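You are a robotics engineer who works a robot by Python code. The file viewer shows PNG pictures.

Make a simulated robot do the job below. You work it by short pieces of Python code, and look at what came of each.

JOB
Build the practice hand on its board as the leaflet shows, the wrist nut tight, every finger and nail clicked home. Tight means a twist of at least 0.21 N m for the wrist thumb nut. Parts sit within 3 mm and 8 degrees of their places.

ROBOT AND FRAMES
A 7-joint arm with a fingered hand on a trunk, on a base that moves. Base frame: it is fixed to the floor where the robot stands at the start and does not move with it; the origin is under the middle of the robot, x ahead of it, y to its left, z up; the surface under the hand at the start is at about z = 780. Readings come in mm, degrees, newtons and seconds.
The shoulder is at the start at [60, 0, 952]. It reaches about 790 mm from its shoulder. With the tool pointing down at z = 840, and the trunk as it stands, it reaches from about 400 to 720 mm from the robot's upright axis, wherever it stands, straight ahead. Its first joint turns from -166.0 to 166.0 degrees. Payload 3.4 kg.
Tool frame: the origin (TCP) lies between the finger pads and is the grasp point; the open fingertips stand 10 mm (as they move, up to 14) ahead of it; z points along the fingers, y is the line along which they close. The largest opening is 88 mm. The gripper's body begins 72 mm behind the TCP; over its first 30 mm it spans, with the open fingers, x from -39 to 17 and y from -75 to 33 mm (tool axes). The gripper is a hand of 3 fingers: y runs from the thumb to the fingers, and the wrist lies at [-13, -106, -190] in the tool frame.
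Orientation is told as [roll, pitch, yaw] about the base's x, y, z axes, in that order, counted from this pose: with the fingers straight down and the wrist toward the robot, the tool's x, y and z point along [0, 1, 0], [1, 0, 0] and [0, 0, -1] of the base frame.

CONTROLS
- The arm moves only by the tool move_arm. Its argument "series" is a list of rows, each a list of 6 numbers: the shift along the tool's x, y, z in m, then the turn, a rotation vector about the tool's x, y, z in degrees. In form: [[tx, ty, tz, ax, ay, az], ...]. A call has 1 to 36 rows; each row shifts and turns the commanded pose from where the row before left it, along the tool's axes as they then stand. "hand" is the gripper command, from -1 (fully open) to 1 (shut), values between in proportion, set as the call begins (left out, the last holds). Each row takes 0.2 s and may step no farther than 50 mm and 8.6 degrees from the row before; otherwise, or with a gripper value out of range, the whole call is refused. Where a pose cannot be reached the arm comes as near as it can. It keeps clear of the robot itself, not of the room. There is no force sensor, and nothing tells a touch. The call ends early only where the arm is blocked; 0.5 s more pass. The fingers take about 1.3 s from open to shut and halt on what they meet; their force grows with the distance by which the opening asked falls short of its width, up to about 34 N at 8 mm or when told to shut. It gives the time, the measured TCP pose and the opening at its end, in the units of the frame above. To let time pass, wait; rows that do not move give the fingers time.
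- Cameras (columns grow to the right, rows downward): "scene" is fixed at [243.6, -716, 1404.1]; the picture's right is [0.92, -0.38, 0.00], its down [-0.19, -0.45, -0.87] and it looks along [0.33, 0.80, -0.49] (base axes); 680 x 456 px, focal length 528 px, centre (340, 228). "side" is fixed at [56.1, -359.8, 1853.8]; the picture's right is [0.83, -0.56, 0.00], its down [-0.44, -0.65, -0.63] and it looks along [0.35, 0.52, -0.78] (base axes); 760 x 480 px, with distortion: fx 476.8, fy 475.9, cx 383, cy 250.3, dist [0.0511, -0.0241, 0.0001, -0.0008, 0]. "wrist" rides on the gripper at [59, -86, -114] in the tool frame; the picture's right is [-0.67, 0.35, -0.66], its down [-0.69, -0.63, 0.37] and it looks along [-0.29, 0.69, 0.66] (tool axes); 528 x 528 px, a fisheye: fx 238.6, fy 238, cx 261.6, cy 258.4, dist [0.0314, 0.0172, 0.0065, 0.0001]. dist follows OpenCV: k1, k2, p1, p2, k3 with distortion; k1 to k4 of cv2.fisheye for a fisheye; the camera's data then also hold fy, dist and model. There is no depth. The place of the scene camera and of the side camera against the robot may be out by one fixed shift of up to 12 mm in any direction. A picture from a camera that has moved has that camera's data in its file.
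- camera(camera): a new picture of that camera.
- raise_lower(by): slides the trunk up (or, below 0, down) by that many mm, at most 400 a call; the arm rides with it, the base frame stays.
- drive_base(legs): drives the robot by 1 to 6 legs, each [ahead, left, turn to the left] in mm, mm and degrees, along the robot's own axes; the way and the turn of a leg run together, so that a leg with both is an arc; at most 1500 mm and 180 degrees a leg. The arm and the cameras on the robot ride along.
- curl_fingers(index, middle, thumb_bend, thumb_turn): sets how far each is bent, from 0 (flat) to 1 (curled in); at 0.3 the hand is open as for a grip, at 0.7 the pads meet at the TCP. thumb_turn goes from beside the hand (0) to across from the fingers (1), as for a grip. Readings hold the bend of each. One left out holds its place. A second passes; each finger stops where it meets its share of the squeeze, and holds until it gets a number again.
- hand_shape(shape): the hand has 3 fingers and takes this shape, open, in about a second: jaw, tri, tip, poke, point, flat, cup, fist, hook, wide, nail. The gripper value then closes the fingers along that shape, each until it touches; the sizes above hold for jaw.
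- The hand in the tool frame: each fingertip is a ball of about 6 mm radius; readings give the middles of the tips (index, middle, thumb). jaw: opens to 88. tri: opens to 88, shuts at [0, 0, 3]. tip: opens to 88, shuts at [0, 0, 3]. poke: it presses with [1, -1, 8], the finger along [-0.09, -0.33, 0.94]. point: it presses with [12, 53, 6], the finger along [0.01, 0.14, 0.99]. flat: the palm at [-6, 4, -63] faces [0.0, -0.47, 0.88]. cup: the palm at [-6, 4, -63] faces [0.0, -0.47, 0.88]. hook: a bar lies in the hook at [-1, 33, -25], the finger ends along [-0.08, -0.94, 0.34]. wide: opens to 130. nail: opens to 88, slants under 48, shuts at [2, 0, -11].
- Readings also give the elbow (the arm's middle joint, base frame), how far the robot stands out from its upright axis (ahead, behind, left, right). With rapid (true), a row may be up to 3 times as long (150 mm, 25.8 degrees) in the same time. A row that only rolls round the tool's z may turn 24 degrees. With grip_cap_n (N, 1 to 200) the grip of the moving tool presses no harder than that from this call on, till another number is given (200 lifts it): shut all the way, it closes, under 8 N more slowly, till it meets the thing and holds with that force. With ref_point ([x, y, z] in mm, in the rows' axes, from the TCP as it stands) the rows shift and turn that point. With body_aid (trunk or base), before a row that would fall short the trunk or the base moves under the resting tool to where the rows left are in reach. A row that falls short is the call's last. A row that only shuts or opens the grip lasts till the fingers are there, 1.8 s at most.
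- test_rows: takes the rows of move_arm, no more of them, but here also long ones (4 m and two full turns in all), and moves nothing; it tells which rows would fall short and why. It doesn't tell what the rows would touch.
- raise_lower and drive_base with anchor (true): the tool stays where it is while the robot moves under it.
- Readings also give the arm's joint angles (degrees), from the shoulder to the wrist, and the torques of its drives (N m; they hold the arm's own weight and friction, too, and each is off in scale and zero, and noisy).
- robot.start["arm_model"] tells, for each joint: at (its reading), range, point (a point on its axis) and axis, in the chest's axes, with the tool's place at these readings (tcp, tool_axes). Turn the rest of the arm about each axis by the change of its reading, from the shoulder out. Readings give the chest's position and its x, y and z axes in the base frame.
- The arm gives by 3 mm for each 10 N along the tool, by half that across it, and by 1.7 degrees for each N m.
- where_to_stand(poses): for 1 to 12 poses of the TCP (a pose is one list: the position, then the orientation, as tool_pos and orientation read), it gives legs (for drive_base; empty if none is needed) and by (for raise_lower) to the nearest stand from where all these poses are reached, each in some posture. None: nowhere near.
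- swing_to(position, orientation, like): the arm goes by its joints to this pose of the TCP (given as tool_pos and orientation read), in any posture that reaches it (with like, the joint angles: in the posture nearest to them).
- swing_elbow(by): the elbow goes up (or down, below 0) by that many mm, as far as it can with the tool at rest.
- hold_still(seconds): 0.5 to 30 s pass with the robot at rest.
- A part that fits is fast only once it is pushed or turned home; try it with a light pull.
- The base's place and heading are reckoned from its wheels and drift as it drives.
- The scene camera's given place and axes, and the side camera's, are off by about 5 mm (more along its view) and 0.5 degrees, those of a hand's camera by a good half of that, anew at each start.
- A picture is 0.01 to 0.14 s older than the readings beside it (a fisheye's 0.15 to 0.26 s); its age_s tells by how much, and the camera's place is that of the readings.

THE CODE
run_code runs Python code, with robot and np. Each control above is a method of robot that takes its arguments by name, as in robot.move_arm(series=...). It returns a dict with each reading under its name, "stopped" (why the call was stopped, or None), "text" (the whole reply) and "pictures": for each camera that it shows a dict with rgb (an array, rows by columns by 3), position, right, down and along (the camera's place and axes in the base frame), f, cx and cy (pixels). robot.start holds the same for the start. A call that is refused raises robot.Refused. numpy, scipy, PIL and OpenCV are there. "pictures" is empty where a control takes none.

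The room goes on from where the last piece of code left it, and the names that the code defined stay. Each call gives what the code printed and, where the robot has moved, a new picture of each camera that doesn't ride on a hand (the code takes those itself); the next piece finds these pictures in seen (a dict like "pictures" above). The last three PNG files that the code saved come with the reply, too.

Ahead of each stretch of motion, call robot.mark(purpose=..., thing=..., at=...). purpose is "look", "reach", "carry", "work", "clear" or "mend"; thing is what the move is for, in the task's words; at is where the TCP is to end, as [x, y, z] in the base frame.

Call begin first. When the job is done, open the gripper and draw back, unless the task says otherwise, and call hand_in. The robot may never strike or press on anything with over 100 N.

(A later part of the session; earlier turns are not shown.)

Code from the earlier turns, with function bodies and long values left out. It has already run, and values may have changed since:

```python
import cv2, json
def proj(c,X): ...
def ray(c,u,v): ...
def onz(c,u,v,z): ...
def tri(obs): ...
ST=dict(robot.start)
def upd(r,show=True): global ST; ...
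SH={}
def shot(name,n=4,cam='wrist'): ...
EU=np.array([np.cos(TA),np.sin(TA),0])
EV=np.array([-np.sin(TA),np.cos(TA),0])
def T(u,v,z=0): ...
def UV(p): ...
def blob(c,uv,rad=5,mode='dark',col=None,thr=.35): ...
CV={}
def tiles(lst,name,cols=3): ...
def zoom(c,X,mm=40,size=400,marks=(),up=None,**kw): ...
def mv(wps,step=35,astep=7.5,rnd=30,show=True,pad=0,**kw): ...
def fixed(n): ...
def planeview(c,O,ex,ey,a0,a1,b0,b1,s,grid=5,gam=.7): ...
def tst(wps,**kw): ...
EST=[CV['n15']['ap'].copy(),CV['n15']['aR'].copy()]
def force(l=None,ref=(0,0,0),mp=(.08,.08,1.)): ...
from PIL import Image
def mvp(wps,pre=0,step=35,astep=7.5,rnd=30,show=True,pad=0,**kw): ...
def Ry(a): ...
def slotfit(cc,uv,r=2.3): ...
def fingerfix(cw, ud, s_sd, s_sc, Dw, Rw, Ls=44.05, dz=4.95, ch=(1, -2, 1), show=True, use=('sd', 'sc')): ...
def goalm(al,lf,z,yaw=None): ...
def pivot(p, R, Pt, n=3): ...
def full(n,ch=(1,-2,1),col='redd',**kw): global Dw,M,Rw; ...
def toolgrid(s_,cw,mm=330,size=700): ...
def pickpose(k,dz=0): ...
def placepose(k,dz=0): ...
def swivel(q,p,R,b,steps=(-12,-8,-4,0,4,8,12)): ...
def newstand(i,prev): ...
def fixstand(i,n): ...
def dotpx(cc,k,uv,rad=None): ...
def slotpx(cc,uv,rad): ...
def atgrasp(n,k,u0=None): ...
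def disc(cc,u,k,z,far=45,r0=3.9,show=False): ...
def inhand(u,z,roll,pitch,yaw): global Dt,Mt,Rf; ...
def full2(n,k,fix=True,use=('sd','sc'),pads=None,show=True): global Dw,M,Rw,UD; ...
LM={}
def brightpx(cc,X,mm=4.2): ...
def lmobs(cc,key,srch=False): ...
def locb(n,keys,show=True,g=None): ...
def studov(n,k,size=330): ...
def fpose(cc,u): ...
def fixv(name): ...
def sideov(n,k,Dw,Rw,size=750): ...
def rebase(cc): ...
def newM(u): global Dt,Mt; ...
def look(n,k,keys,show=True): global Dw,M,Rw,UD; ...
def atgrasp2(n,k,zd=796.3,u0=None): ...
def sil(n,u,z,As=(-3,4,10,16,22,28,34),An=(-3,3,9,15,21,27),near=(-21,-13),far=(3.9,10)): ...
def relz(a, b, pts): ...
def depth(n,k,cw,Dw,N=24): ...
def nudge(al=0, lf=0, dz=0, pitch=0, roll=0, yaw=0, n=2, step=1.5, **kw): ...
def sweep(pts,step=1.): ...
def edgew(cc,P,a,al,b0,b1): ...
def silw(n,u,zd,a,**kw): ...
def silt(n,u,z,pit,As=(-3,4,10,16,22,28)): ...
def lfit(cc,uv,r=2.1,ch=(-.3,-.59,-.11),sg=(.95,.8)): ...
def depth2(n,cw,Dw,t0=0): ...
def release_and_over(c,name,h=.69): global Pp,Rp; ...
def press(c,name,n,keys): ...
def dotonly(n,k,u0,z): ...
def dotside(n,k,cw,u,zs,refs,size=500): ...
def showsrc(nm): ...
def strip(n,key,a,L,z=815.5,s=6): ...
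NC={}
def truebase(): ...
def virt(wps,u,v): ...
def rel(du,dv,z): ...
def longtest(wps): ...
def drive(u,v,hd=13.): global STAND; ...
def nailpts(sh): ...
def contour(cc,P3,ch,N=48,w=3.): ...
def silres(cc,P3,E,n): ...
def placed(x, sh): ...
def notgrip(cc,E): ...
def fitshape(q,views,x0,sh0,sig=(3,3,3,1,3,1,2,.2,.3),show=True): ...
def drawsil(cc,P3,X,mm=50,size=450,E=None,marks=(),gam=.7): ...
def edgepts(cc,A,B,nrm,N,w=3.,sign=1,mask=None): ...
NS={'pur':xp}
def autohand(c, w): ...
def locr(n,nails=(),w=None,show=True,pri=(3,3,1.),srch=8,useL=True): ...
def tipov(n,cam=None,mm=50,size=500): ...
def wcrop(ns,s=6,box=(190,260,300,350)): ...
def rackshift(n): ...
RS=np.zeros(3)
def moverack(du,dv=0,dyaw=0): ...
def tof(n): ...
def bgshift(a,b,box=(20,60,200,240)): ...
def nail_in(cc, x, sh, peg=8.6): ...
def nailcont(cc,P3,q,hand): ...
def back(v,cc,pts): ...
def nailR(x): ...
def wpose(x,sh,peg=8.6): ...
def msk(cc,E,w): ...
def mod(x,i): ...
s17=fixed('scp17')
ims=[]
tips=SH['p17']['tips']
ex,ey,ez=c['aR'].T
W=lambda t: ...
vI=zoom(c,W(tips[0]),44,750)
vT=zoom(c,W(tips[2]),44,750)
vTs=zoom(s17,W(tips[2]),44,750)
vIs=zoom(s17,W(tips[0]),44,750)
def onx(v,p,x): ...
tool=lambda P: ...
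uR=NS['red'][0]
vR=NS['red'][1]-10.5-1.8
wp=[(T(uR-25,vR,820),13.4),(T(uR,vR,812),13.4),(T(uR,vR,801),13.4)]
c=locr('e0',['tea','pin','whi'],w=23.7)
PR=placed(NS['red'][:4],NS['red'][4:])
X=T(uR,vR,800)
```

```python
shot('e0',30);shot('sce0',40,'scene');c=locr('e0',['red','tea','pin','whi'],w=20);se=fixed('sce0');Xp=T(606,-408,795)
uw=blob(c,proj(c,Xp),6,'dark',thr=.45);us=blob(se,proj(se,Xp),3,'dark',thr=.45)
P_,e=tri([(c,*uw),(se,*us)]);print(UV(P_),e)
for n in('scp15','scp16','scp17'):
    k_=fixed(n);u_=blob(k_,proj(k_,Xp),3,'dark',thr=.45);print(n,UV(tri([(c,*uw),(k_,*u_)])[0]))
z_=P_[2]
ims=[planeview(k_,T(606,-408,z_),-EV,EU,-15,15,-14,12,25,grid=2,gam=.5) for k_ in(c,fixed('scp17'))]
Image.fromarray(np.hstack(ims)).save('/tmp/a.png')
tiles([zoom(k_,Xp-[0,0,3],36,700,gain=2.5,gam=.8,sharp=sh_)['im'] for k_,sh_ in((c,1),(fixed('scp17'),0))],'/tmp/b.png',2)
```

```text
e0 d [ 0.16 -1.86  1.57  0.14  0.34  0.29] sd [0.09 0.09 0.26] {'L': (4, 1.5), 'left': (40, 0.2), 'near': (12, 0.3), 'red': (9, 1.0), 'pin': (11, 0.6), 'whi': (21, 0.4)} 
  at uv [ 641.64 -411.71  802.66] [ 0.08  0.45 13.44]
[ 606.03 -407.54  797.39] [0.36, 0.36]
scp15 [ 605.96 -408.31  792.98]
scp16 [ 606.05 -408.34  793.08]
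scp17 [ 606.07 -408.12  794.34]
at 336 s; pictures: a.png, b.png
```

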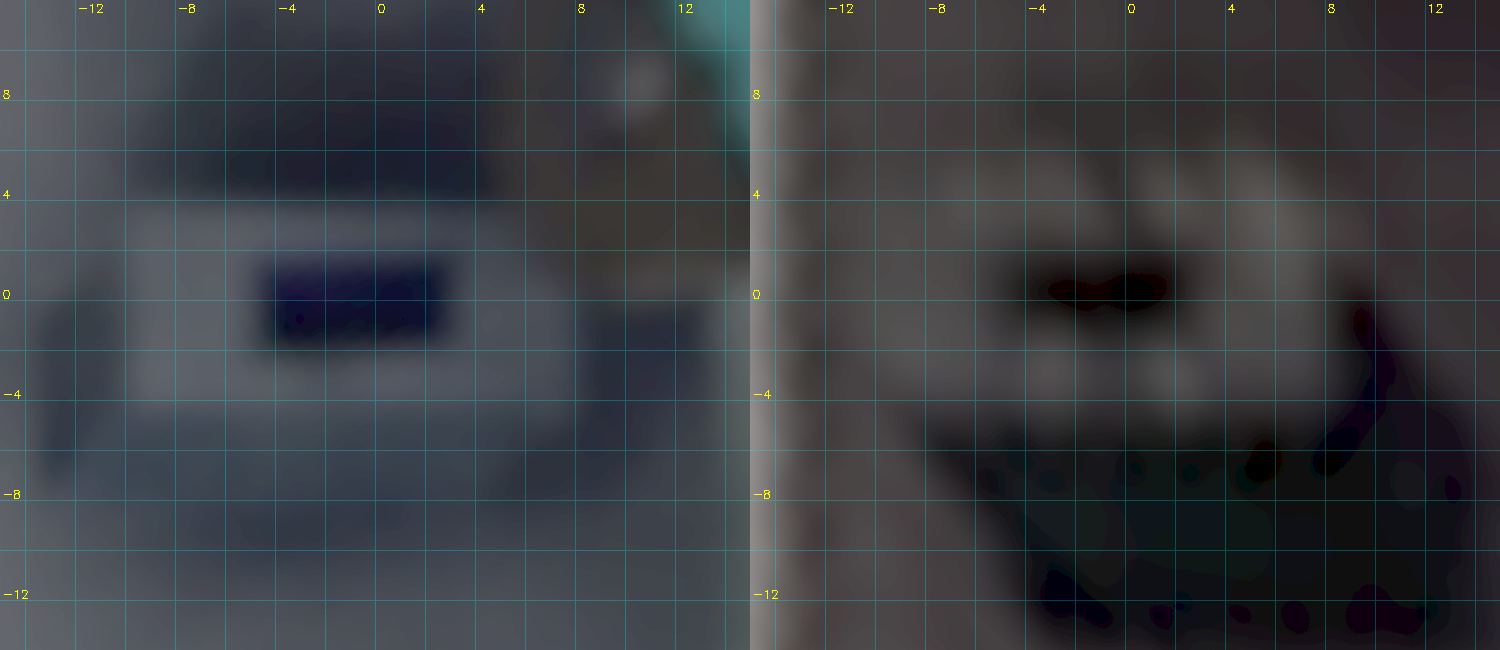

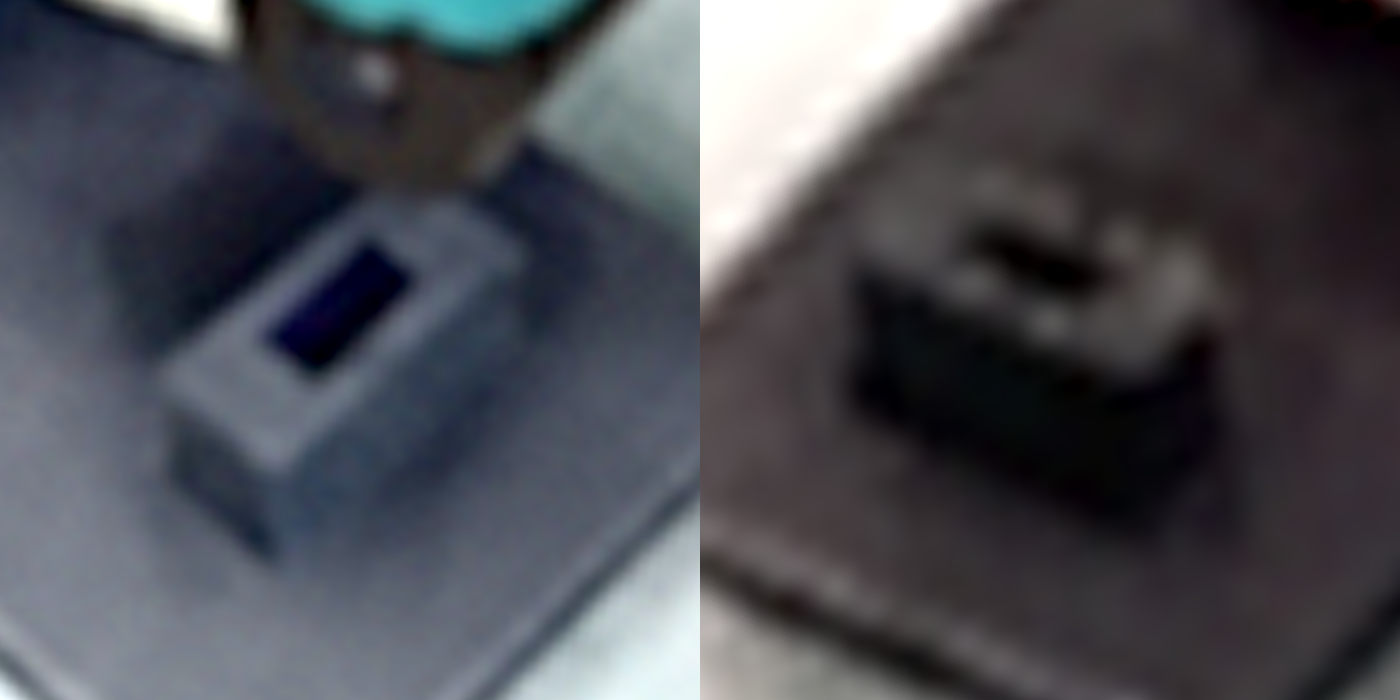

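```python
rebase(c);F0=force()[0]
mv([(T(uR-.3,vR,795),13.4),(T(uR-.3,vR,789.6),13.4)],step=6,rnd=0,pad=1)
shot('e1',16);shot('sce1',20,'scene');rackshift('sce1');c=locr('e1',['pin','whi'],w=20);print(ST['fingertips'],(force()[0]-F0)[:3])
def postslot(cc,u,v=-407.2,z=797.2):
    q=blob(cc,proj(cc,T(u,v,z)),7,'dark',thr=.45);return UV(onz(cc,*q,z))
print('slot',postslot(CV['e0'],605.8),postslot(c,605.8))
tiles([drawsil(c,PR,X,60,700,gam=.55),drawsil(fixed('sce1'),PR,X,60,700,gam=.55),zoom(fixed('sce0'),NC['tea'],60,700,gam=.55)['im'],zoom(fixed('sce1'),NC['tea'],60,700,gam=.55)['im']],'/tmp/a.png',2)
```

```text
t 337.5 pos [722.5, -253.7, 790.5] ori [-0.1, -1.0, 13.3] w 26.6 stop None 
  q [42.6, 47.4, 17.6, 74.8, 16.3, 27.9, -47.0] base [92.0, -151.3, 12.6] trunk [-426.0, 164.0]
sce1 near 591.0412636075523 right [  -5.09 -429.24]
e1 d [ 1.46 -0.82  0.41 -0.09  0.04  0.18] sd [0.15 0.07 0.36] {'left': (40, 0.2), 'near': (12, 0.3), 'pin': (10, 0.4), 'whi': (18, 0.4)} 
  at uv [ 645.27 -411.57  791.32] [-0.21 -0.96 13.44]
[[1.1, 19.0, -10.8], [-8.2, -3.0, -38.9], [0.6, -18.6, -11.7]] [ 0.   -0.53 -4.99]
slot [ 605.82 -407.43  797.2 ] [ 605.62 -406.89  797.2 ]
at 338 s; pictures: scene, side, a.png
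```

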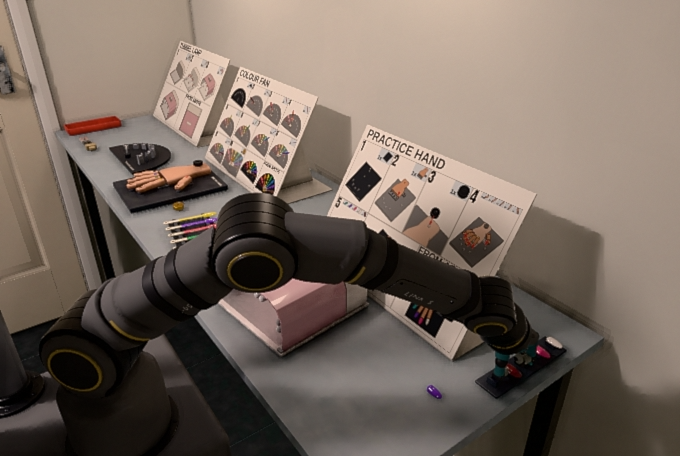

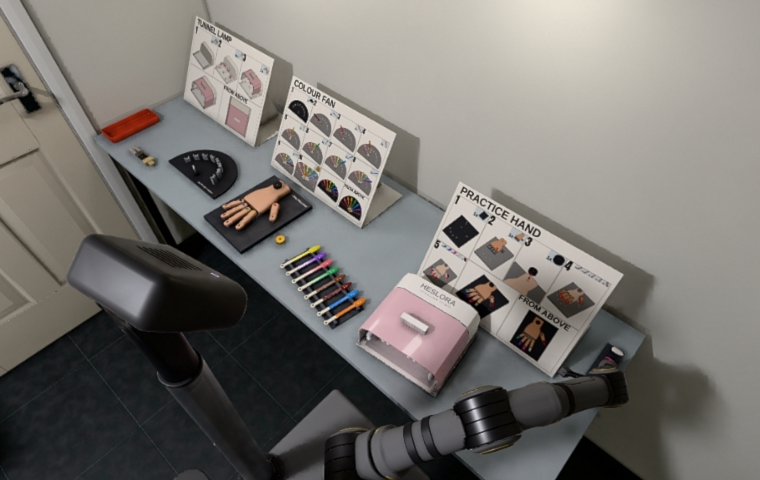

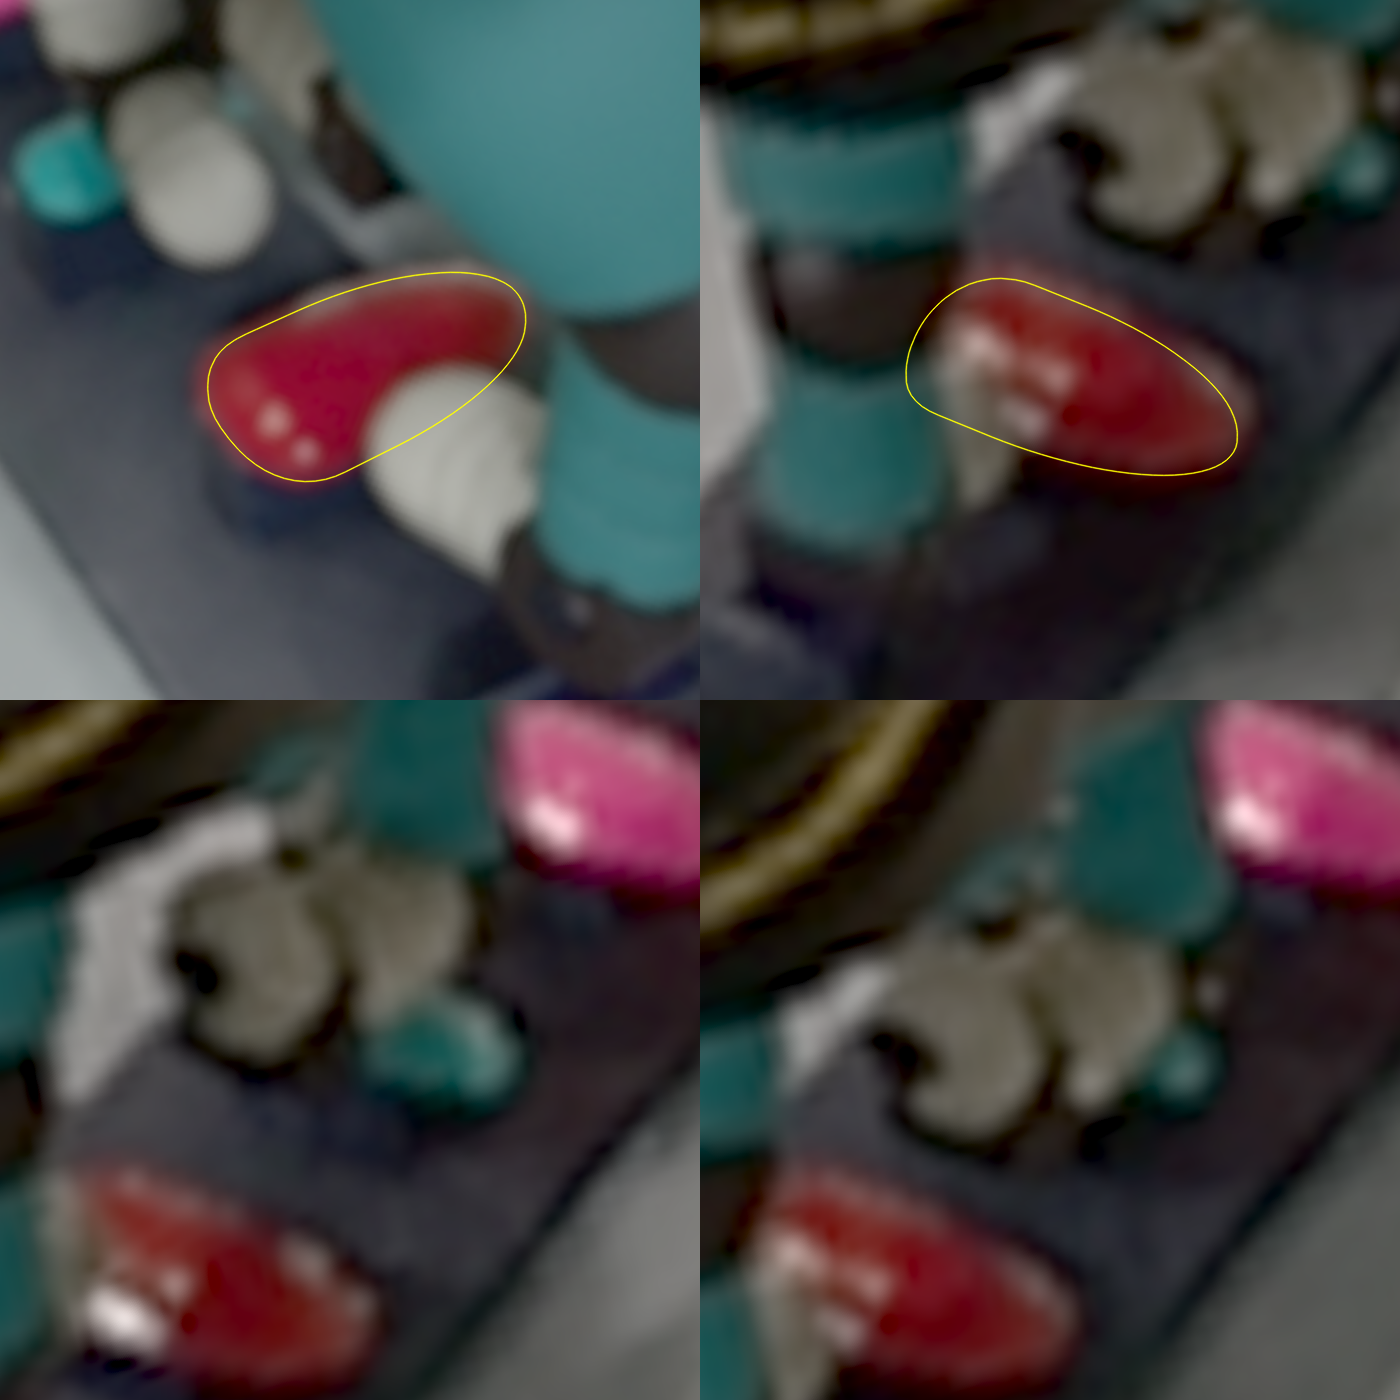

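```python
robot.mark(purpose='mend',thing='red nail',at=[float(v) for v in T(uR,vR,789.6)])
P0=EST[0].copy()
mv([(P0+T(-.5,0,5),EST[1])],step=5)
mvp([(P0+T(-.5,0,0),EST[1])],pre=2,step=2.5,hand=.6,pad=1)
shot('e2',16);shot('sce2',20,'scene');rackshift('sce2');c=locr('e2',['pin','whi'],w=17);print(ST['fingertips'],(force()[0]-F0)[:3],postslot(c,605.8))
tiles([drawsil(c,PR,X,60,700,gam=.55),drawsil(fixed('sce2'),PR,X,60,700,gam=.55)],'/tmp/a.png',2)
```

```text
t 338.4 pos [722.3, -253.6, 791.9] ori [0.0, -0.6, 13.2] w 26.1 stop None 
  q [42.4, 47.1, 17.3, 74.7, 16.1, 28.6, -46.5] base [92.1, -151.3, 12.6] trunk [-426.0, 164.0]
t 340.6 pos [720.8, -254.1, 789.4] ori [-0.2, -0.9, 13.4] w 18.6 stop None 
  q [42.7, 47.4, 17.5, 75.0, 16.2, 27.9, -47.0] base [92.0, -151.3, 12.6] trunk [-426.0, 164.0]
sce2 near 591.0190625007746 right [  -3.91 -429.35]
e2 d [ 1.8  -1.38  0.48 -0.08  0.    0.18] sd [0.15 0.07 0.36] {'left': (40, 0.2), 'near': (12, 0.3), 'pin': (10, 0.5), 'whi': (19, 0.3)} 
  at uv [ 644.16 -411.98  789.76] [-0.22 -0.79 13.47]
[[2.3, 15.7, -11.8], [-8.2, -3.0, -38.9], [2.0, -15.7, -12.6]] [ 0.66  0.19 -2.54] [ 605.39 -407.35  797.2 ]
at 341 s; pictures: scene, side, a.png
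```

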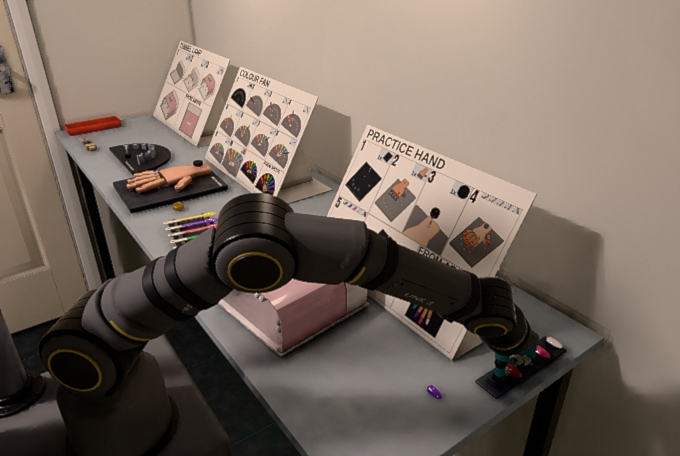

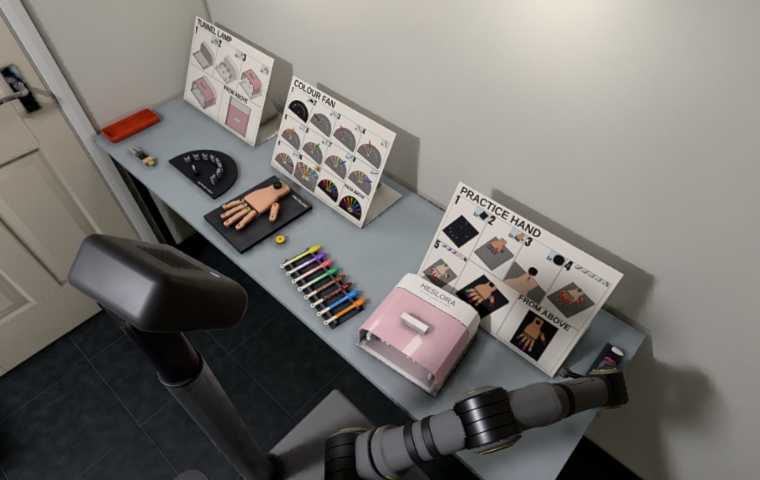

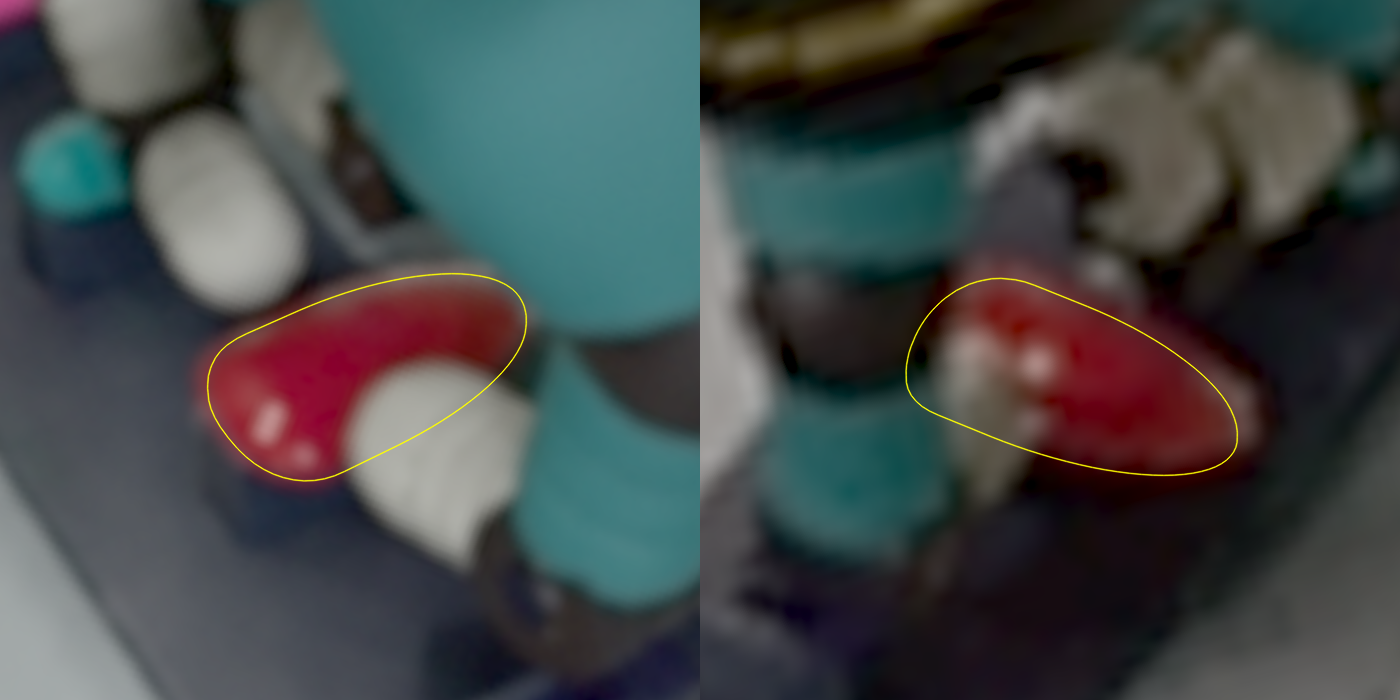

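```python
robot.mark(purpose='reach',thing='red nail',at=[float(v) for v in T(uR,vR,789.6)])
mv([(EST[0]+T(-1.5,0,0),EST[1])],step=2,pad=1)
shot('e3',8);c=locr('e3',['pin','whi'],w=17);print((force()[0]-F0)[:3])
mvp([(EST[0],EST[1])],hand=1,grip_cap_n=5,pad=1)
shot('e4',16);shot('sce4',20,'scene');rackshift('sce4');c=locr('e4',['pin','whi'],w=15);print(ST['fingertips'],(force()[0]-F0)[:3],postslot(c,605.8))
tiles([drawsil(c,PR,X,60,700,gam=.55),drawsil(fixed('sce4'),PR,X,60,700,gam=.55)],'/tmp/a.png',2)
```

```text
t 341.1 pos [722.1, -253.8, 788.8] ori [-0.1, -0.7, 13.4] w 18.6 stop None 
  q [42.6, 47.5, 17.5, 75.0, 16.2, 27.9, -47.0] base [92.0, -151.3, 12.6] trunk [-426.0, 164.0]
e3 d [-0.14 -1.33 -0.02 -0.09  0.02  0.12] sd [0.16 0.07 0.37] {'left': (40, 0.2), 'near': (12, 0.5), 'pin': (10, 0.6), 'whi': (20, 0.3)} 
  at uv [ 642.9  -412.04  788.42] [-0.12 -0.65 13.42]
[-0.21  0.14 -1.1 ]
t 342.4 pos [722.1, -254.0, 788.8] ori [-0.1, -0.6, 13.3] w 13.7 stop None 
  q [42.5, 47.5, 17.4, 74.9, 16.2, 28.1, -46.8] base [92.1, -151.3, 12.6] trunk [-426.0, 164.0]
sce4 near 592.0603050381803 right [  -3.42 -429.31]
e4 d [-0.32 -1.28 -0.32 -0.13  0.04  0.16] sd [0.16 0.07 0.36] {'left': (40, 0.2), 'near': (12, 0.4), 'pin': (11, 0.5), 'whi': (21, 0.4)} 
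  at uv [ 642.73 -412.14  788.13] [-0.15 -0.5  13.41]
[[3.1, 12.2, -10.0], [-6.5, -3.1, -45.0], [1.1, -14.3, -12.3]] [-1.21  0.23 -0.36] [ 605.66 -407.4   797.2 ]
at 342 s; pictures: scene, side, a.png
```

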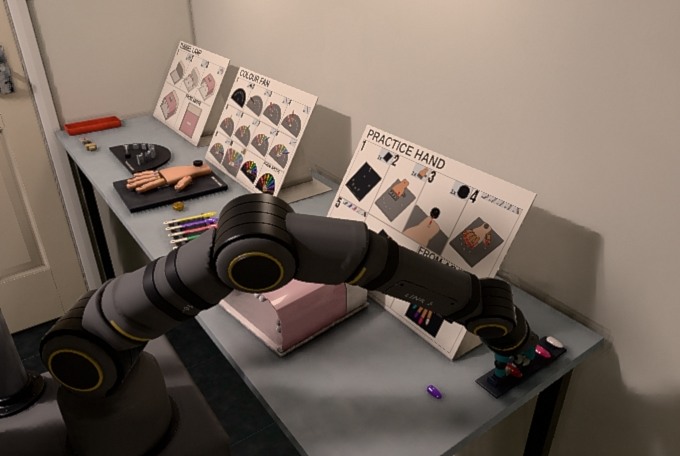

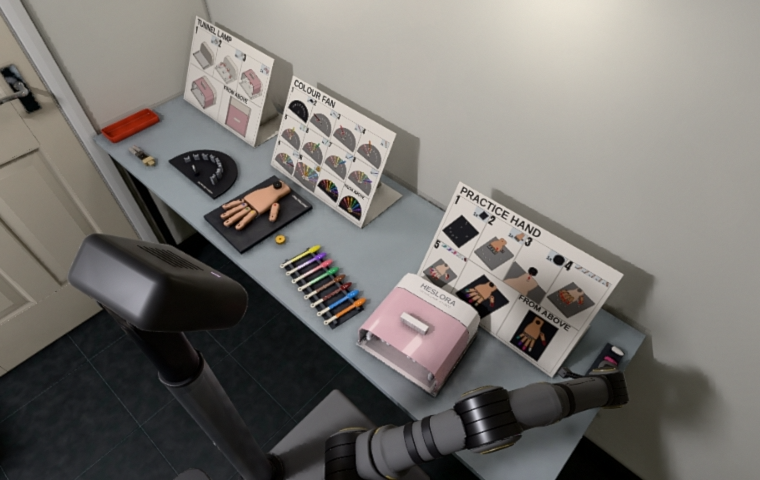

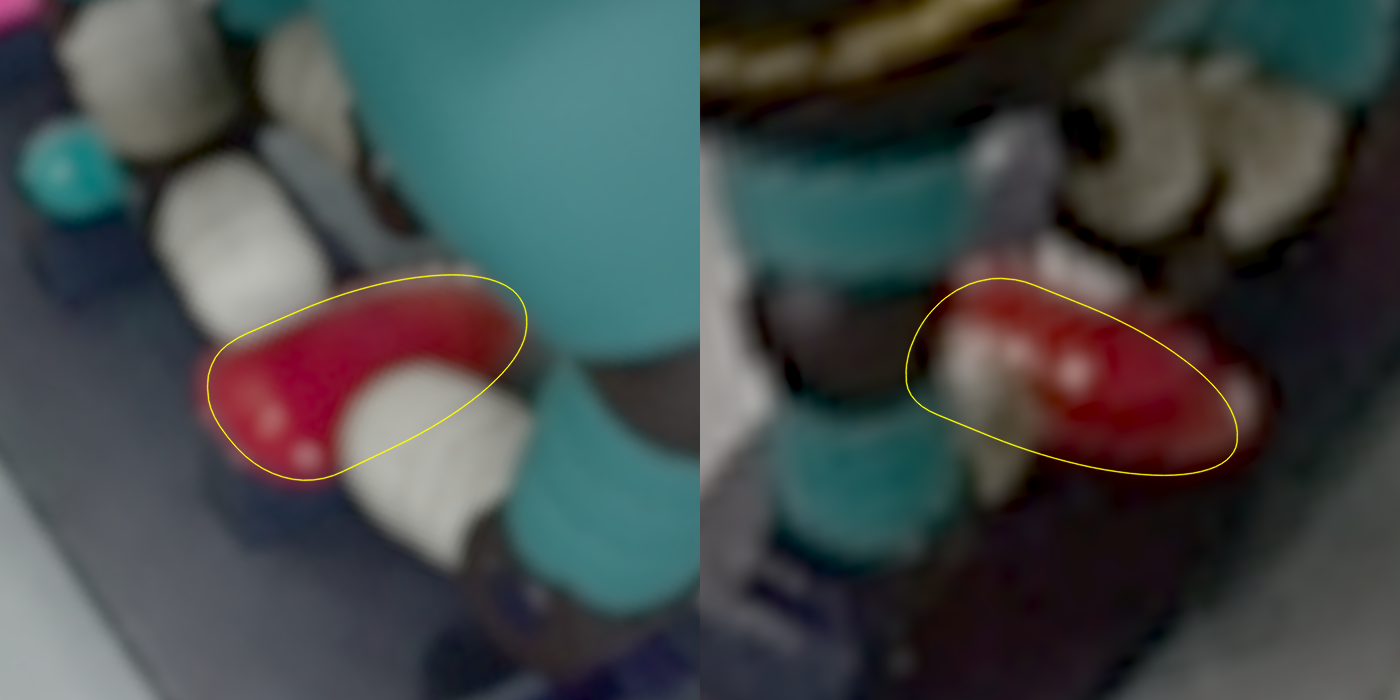

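```python
moverack(1.1);PR=placed(NS['red'][:4],NS['red'][4:]);c=locr('e4',['pin','whi'],w=15)
robot.mark(purpose='carry',thing='red nail',at=[float(v) for v in LM['sred'][1]+[0,0,-5]])
mv([(EST[0]+[0,0,4.5],EST[1])],step=1.5,pad=2)
shot('e5',16);shot('sce5',20,'scene');rackshift('sce5');c=locr('e5',['pin','whi'],w=15);print(ST['fingertips'],postslot(c,606.9))
tiles([drawsil(c,PR,X,60,700,gam=.55),drawsil(fixed('sce5'),PR,X,60,700,gam=.55)],'/tmp/a.png',2)
Image.fromarray(wcrop(['e4','e5'],9,(215,250,305,330))).save('/tmp/b.png')
```

```text
e4 d [ 0.75 -1.03 -0.32 -0.13  0.05  0.16] sd [0.16 0.07 0.36] {'left': (40, 0.2), 'near': (12, 0.4), 'pin': (11, 0.5), 'whi': (21, 0.4)} 
  at uv [ 643.82 -412.14  788.13] [-0.15 -0.5  13.4 ]
t 343.9 pos [721.2, -252.4, 791.8] ori [-0.1, -0.6, 13.3] w 10.9 stop None 
  q [42.6, 46.9, 17.4, 75.2, 16.2, 28.3, -46.7] base [92.0, -151.3, 12.6] trunk [-426.0, 164.0]
sce5 near 590.9608517174433 right [  -7.26 -428.4 ]
e5 d [ 2.12 -2.94 -0.73 -0.15  0.07  0.3 ] sd [0.16 0.08 0.39] {'left': (40, 0.2), 'near': (12, 0.2), 'pin': (10, 0.6), 'whi': (18, 0.5)} 
  at uv [ 644.22 -412.14  791.36] [-0.19 -0.45 13.53]
[[2.0, 9.9, -10.8], [-7.7, -2.2, -48.2], [1.9, -12.4, -11.5]] [ 607.04 -407.57  797.2 ]
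at 344 s; pictures: scene, side, a.png, b.png
```

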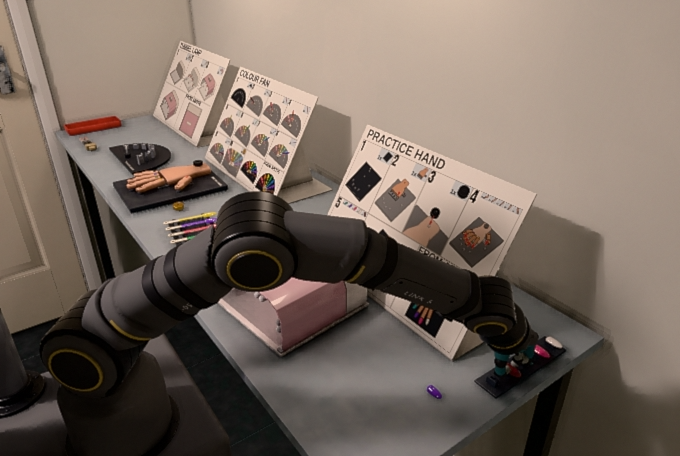

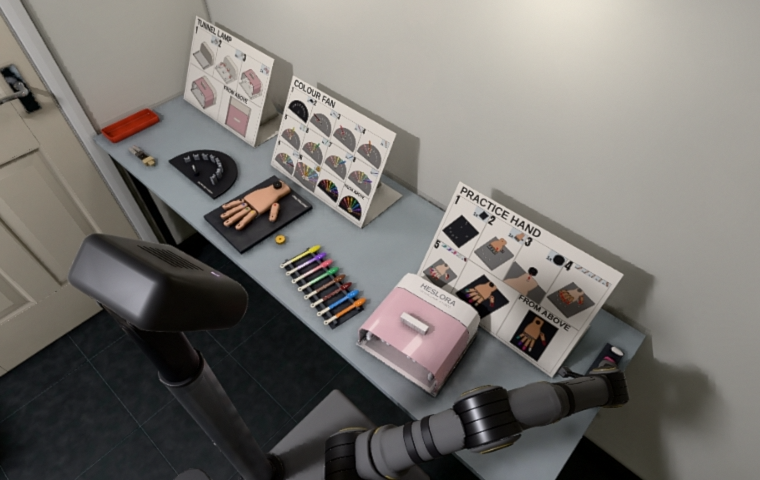

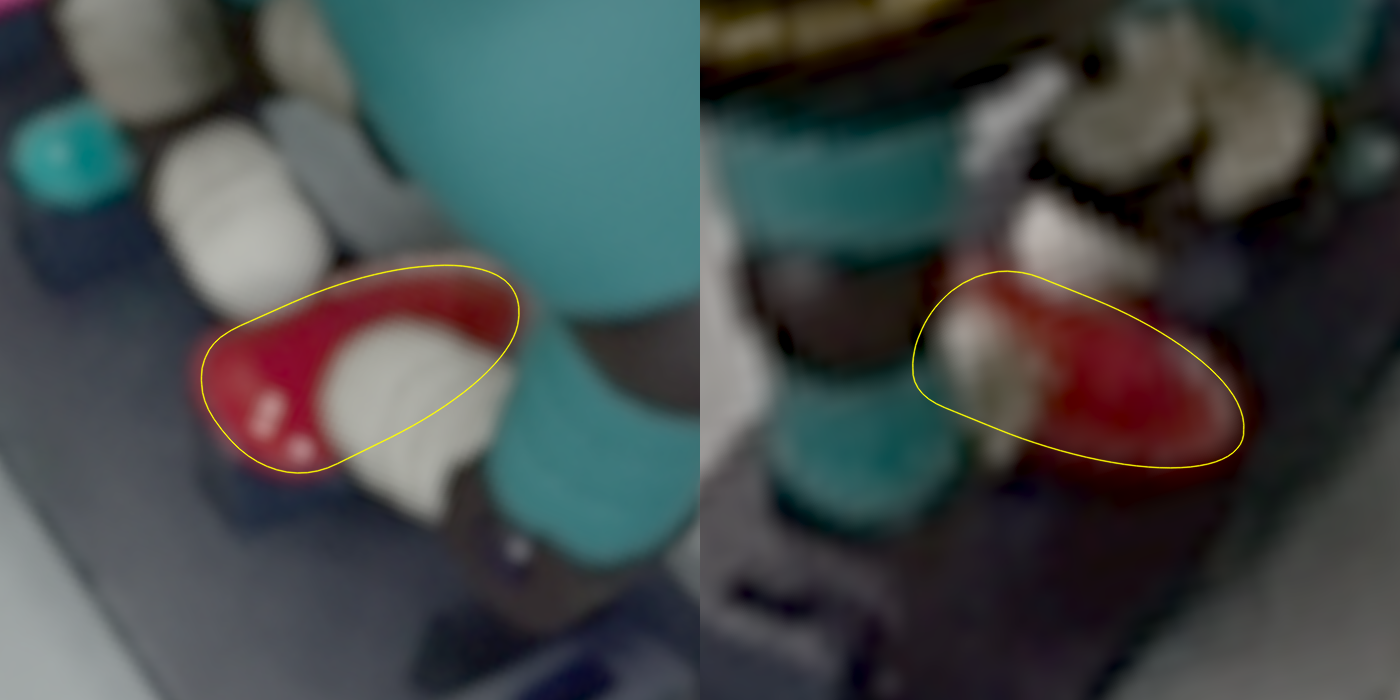

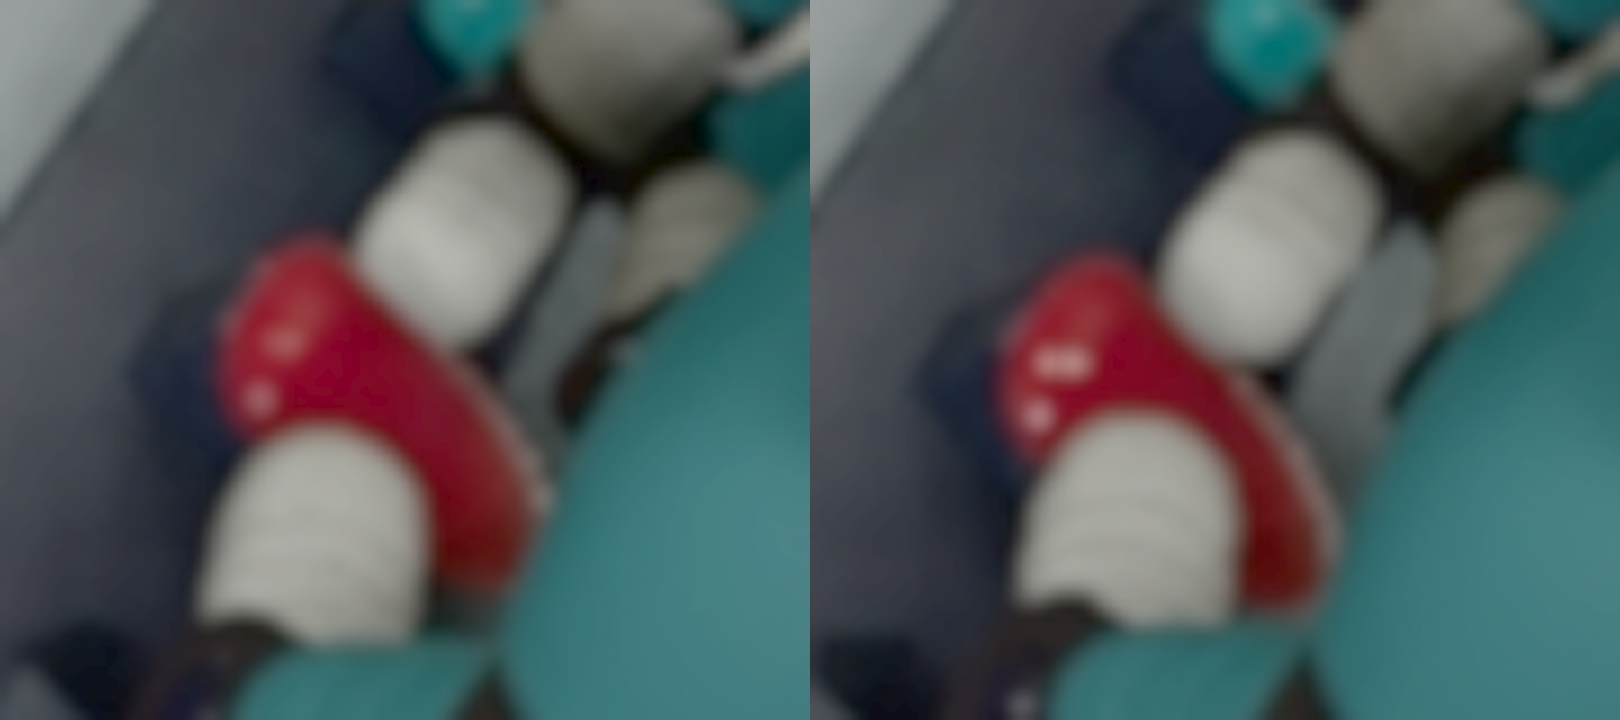

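```python
mv([(EST[0]+[0,0,4],EST[1])],step=2,pad=2)
shot('e6',16);shot('sce6',20,'scene');rackshift('sce6');c=locr('e6',['pin','whi'],w=15);print(ST['fingertips'],postslot(c,606.9))
tiles([drawsil(c,PR,X,60,700,gam=.55),drawsil(fixed('sce6'),PR,X,60,700,gam=.55)],'/tmp/a.png',2)
Image.fromarray(wcrop(['e5','e6'],9,(215,250,305,330))).save('/tmp/b.png')
```

```text
t 345.2 pos [720.2, -253.2, 796.3] ori [-0.1, -0.6, 13.3] w 10.7 stop None 
  q [42.5, 46.4, 17.2, 75.2, 16.1, 28.8, -46.4] base [92.0, -151.3, 12.6] trunk [-426.0, 164.0]
sce6 near 590.6234327104958 right [  -7.82 -428.47]
e6 d [ 2.29 -1.48  0.56 -0.24  0.39  0.26] sd [0.13 0.1  0.35] {'L': (2, 6.3), 'left': (40, 0.3), 'near': (12, 0.5), 'pin': (10, 0.6), 'whi': (20, 0.3)} 
  at uv [ 644.21 -411.92  796.62] [-0.23 -0.15 13.49]
[[3.1, 10.5, -10.7], [-7.7, -2.2, -48.2], [2.3, -11.4, -12.3]] [ 606.97 -407.43  797.2 ]
at 345 s; pictures: scene, side, a.png, b.png
```

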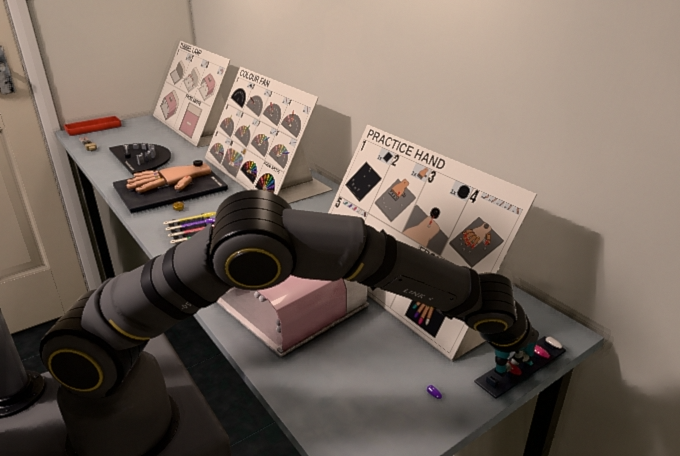

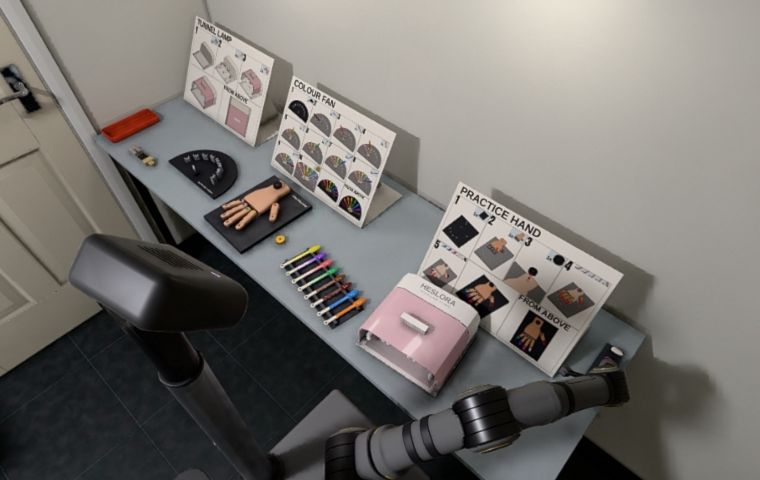

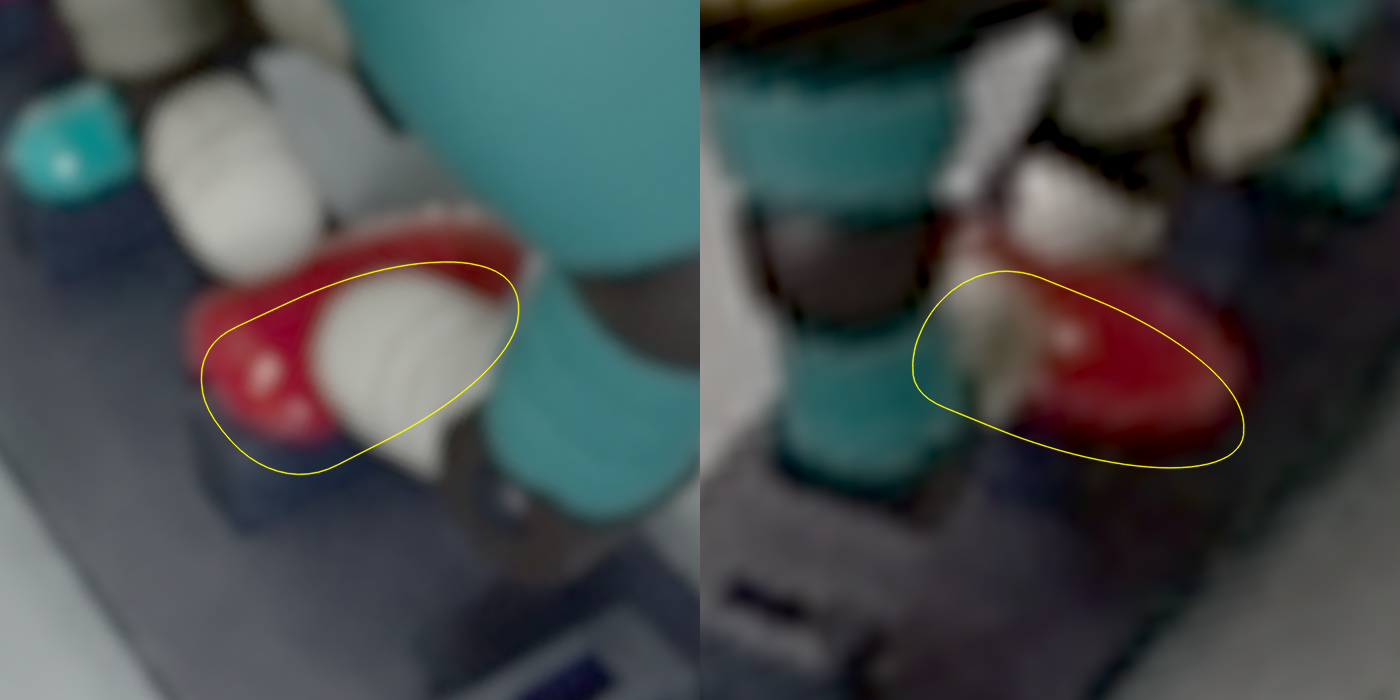

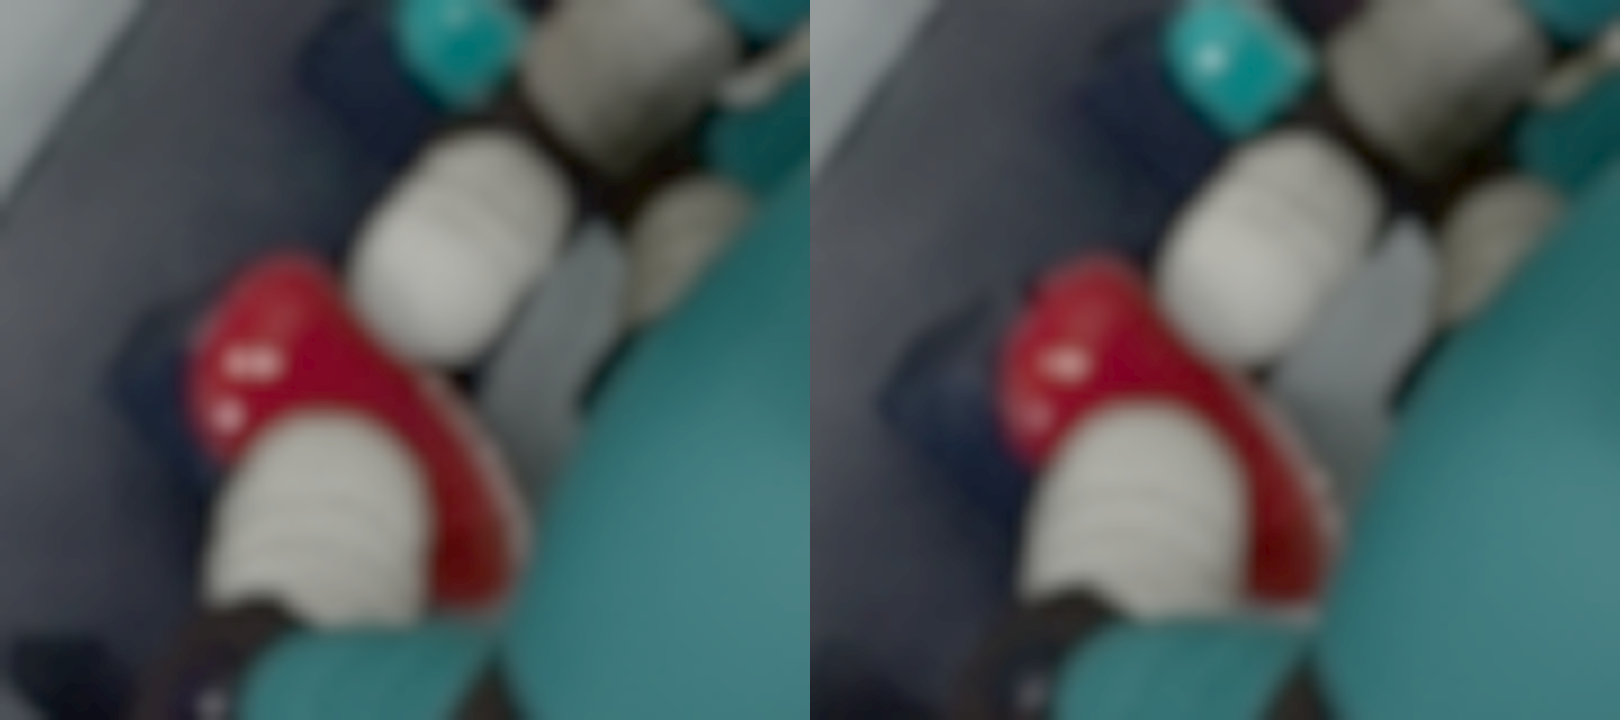

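```python
mv([(EST[0]+[0,0,8],EST[1]),(EST[0]+[0,0,34],EST[1])],step=12,rnd=0,pad=1)
shot('e7',20);shot('sce7',30,'scene');rackshift('sce7');print(ST['fingertips'])
moverack(-1.3,.9,-.35);c=locr('e7',['tea','pin','whi'],w=15);print(postslot(c,605.6,-406.4),postslot(c,642.6,-406.4))
tiles([zoom(c,T(630,-408,805),90,700,gam=.55)['im'],zoom(fixed('sce7'),T(630,-408,815),90,700,gam=.55)['im']],'/tmp/a.png',2)
Image.fromarray(wcrop(['e5','e6','e7'],7,(215,250,305,330))).save('/tmp/b.png')
```

```text
t 346.5 pos [720.6, -254.7, 830.1] ori [-0.1, -0.4, 13.3] w 10.7 stop None 
  q [41.9, 43.0, 16.4, 73.9, 15.7, 33.1, -44.2] base [92.0, -151.3, 12.6] trunk [-426.0, 164.0]
sce7 near 590.5973372640728 right [  -3.51 -427.84]
[[3.1, 10.5, -10.7], [-7.7, -2.2, -48.2], [2.3, -11.4, -12.3]]
e7 d [ 0.94 -0.45 -0.88 -0.51  0.11 -0.06] sd [0.08 0.12 0.17] {'L': (10, 1.4), 'left': (40, 0.3), 'near': (12, 0.6), 'tea': (9, 1.7), 'pin': (11, 0.4), 'whi': (23, 0.2)} 
  at uv [ 642.81 -411.2   829.09] [-0.58 -0.28 13.2 ]
[ 605.73 -406.46  797.2 ] [ 642.91 -406.46  797.2 ]
at 347 s; pictures: scene, side, a.png, b.png
```

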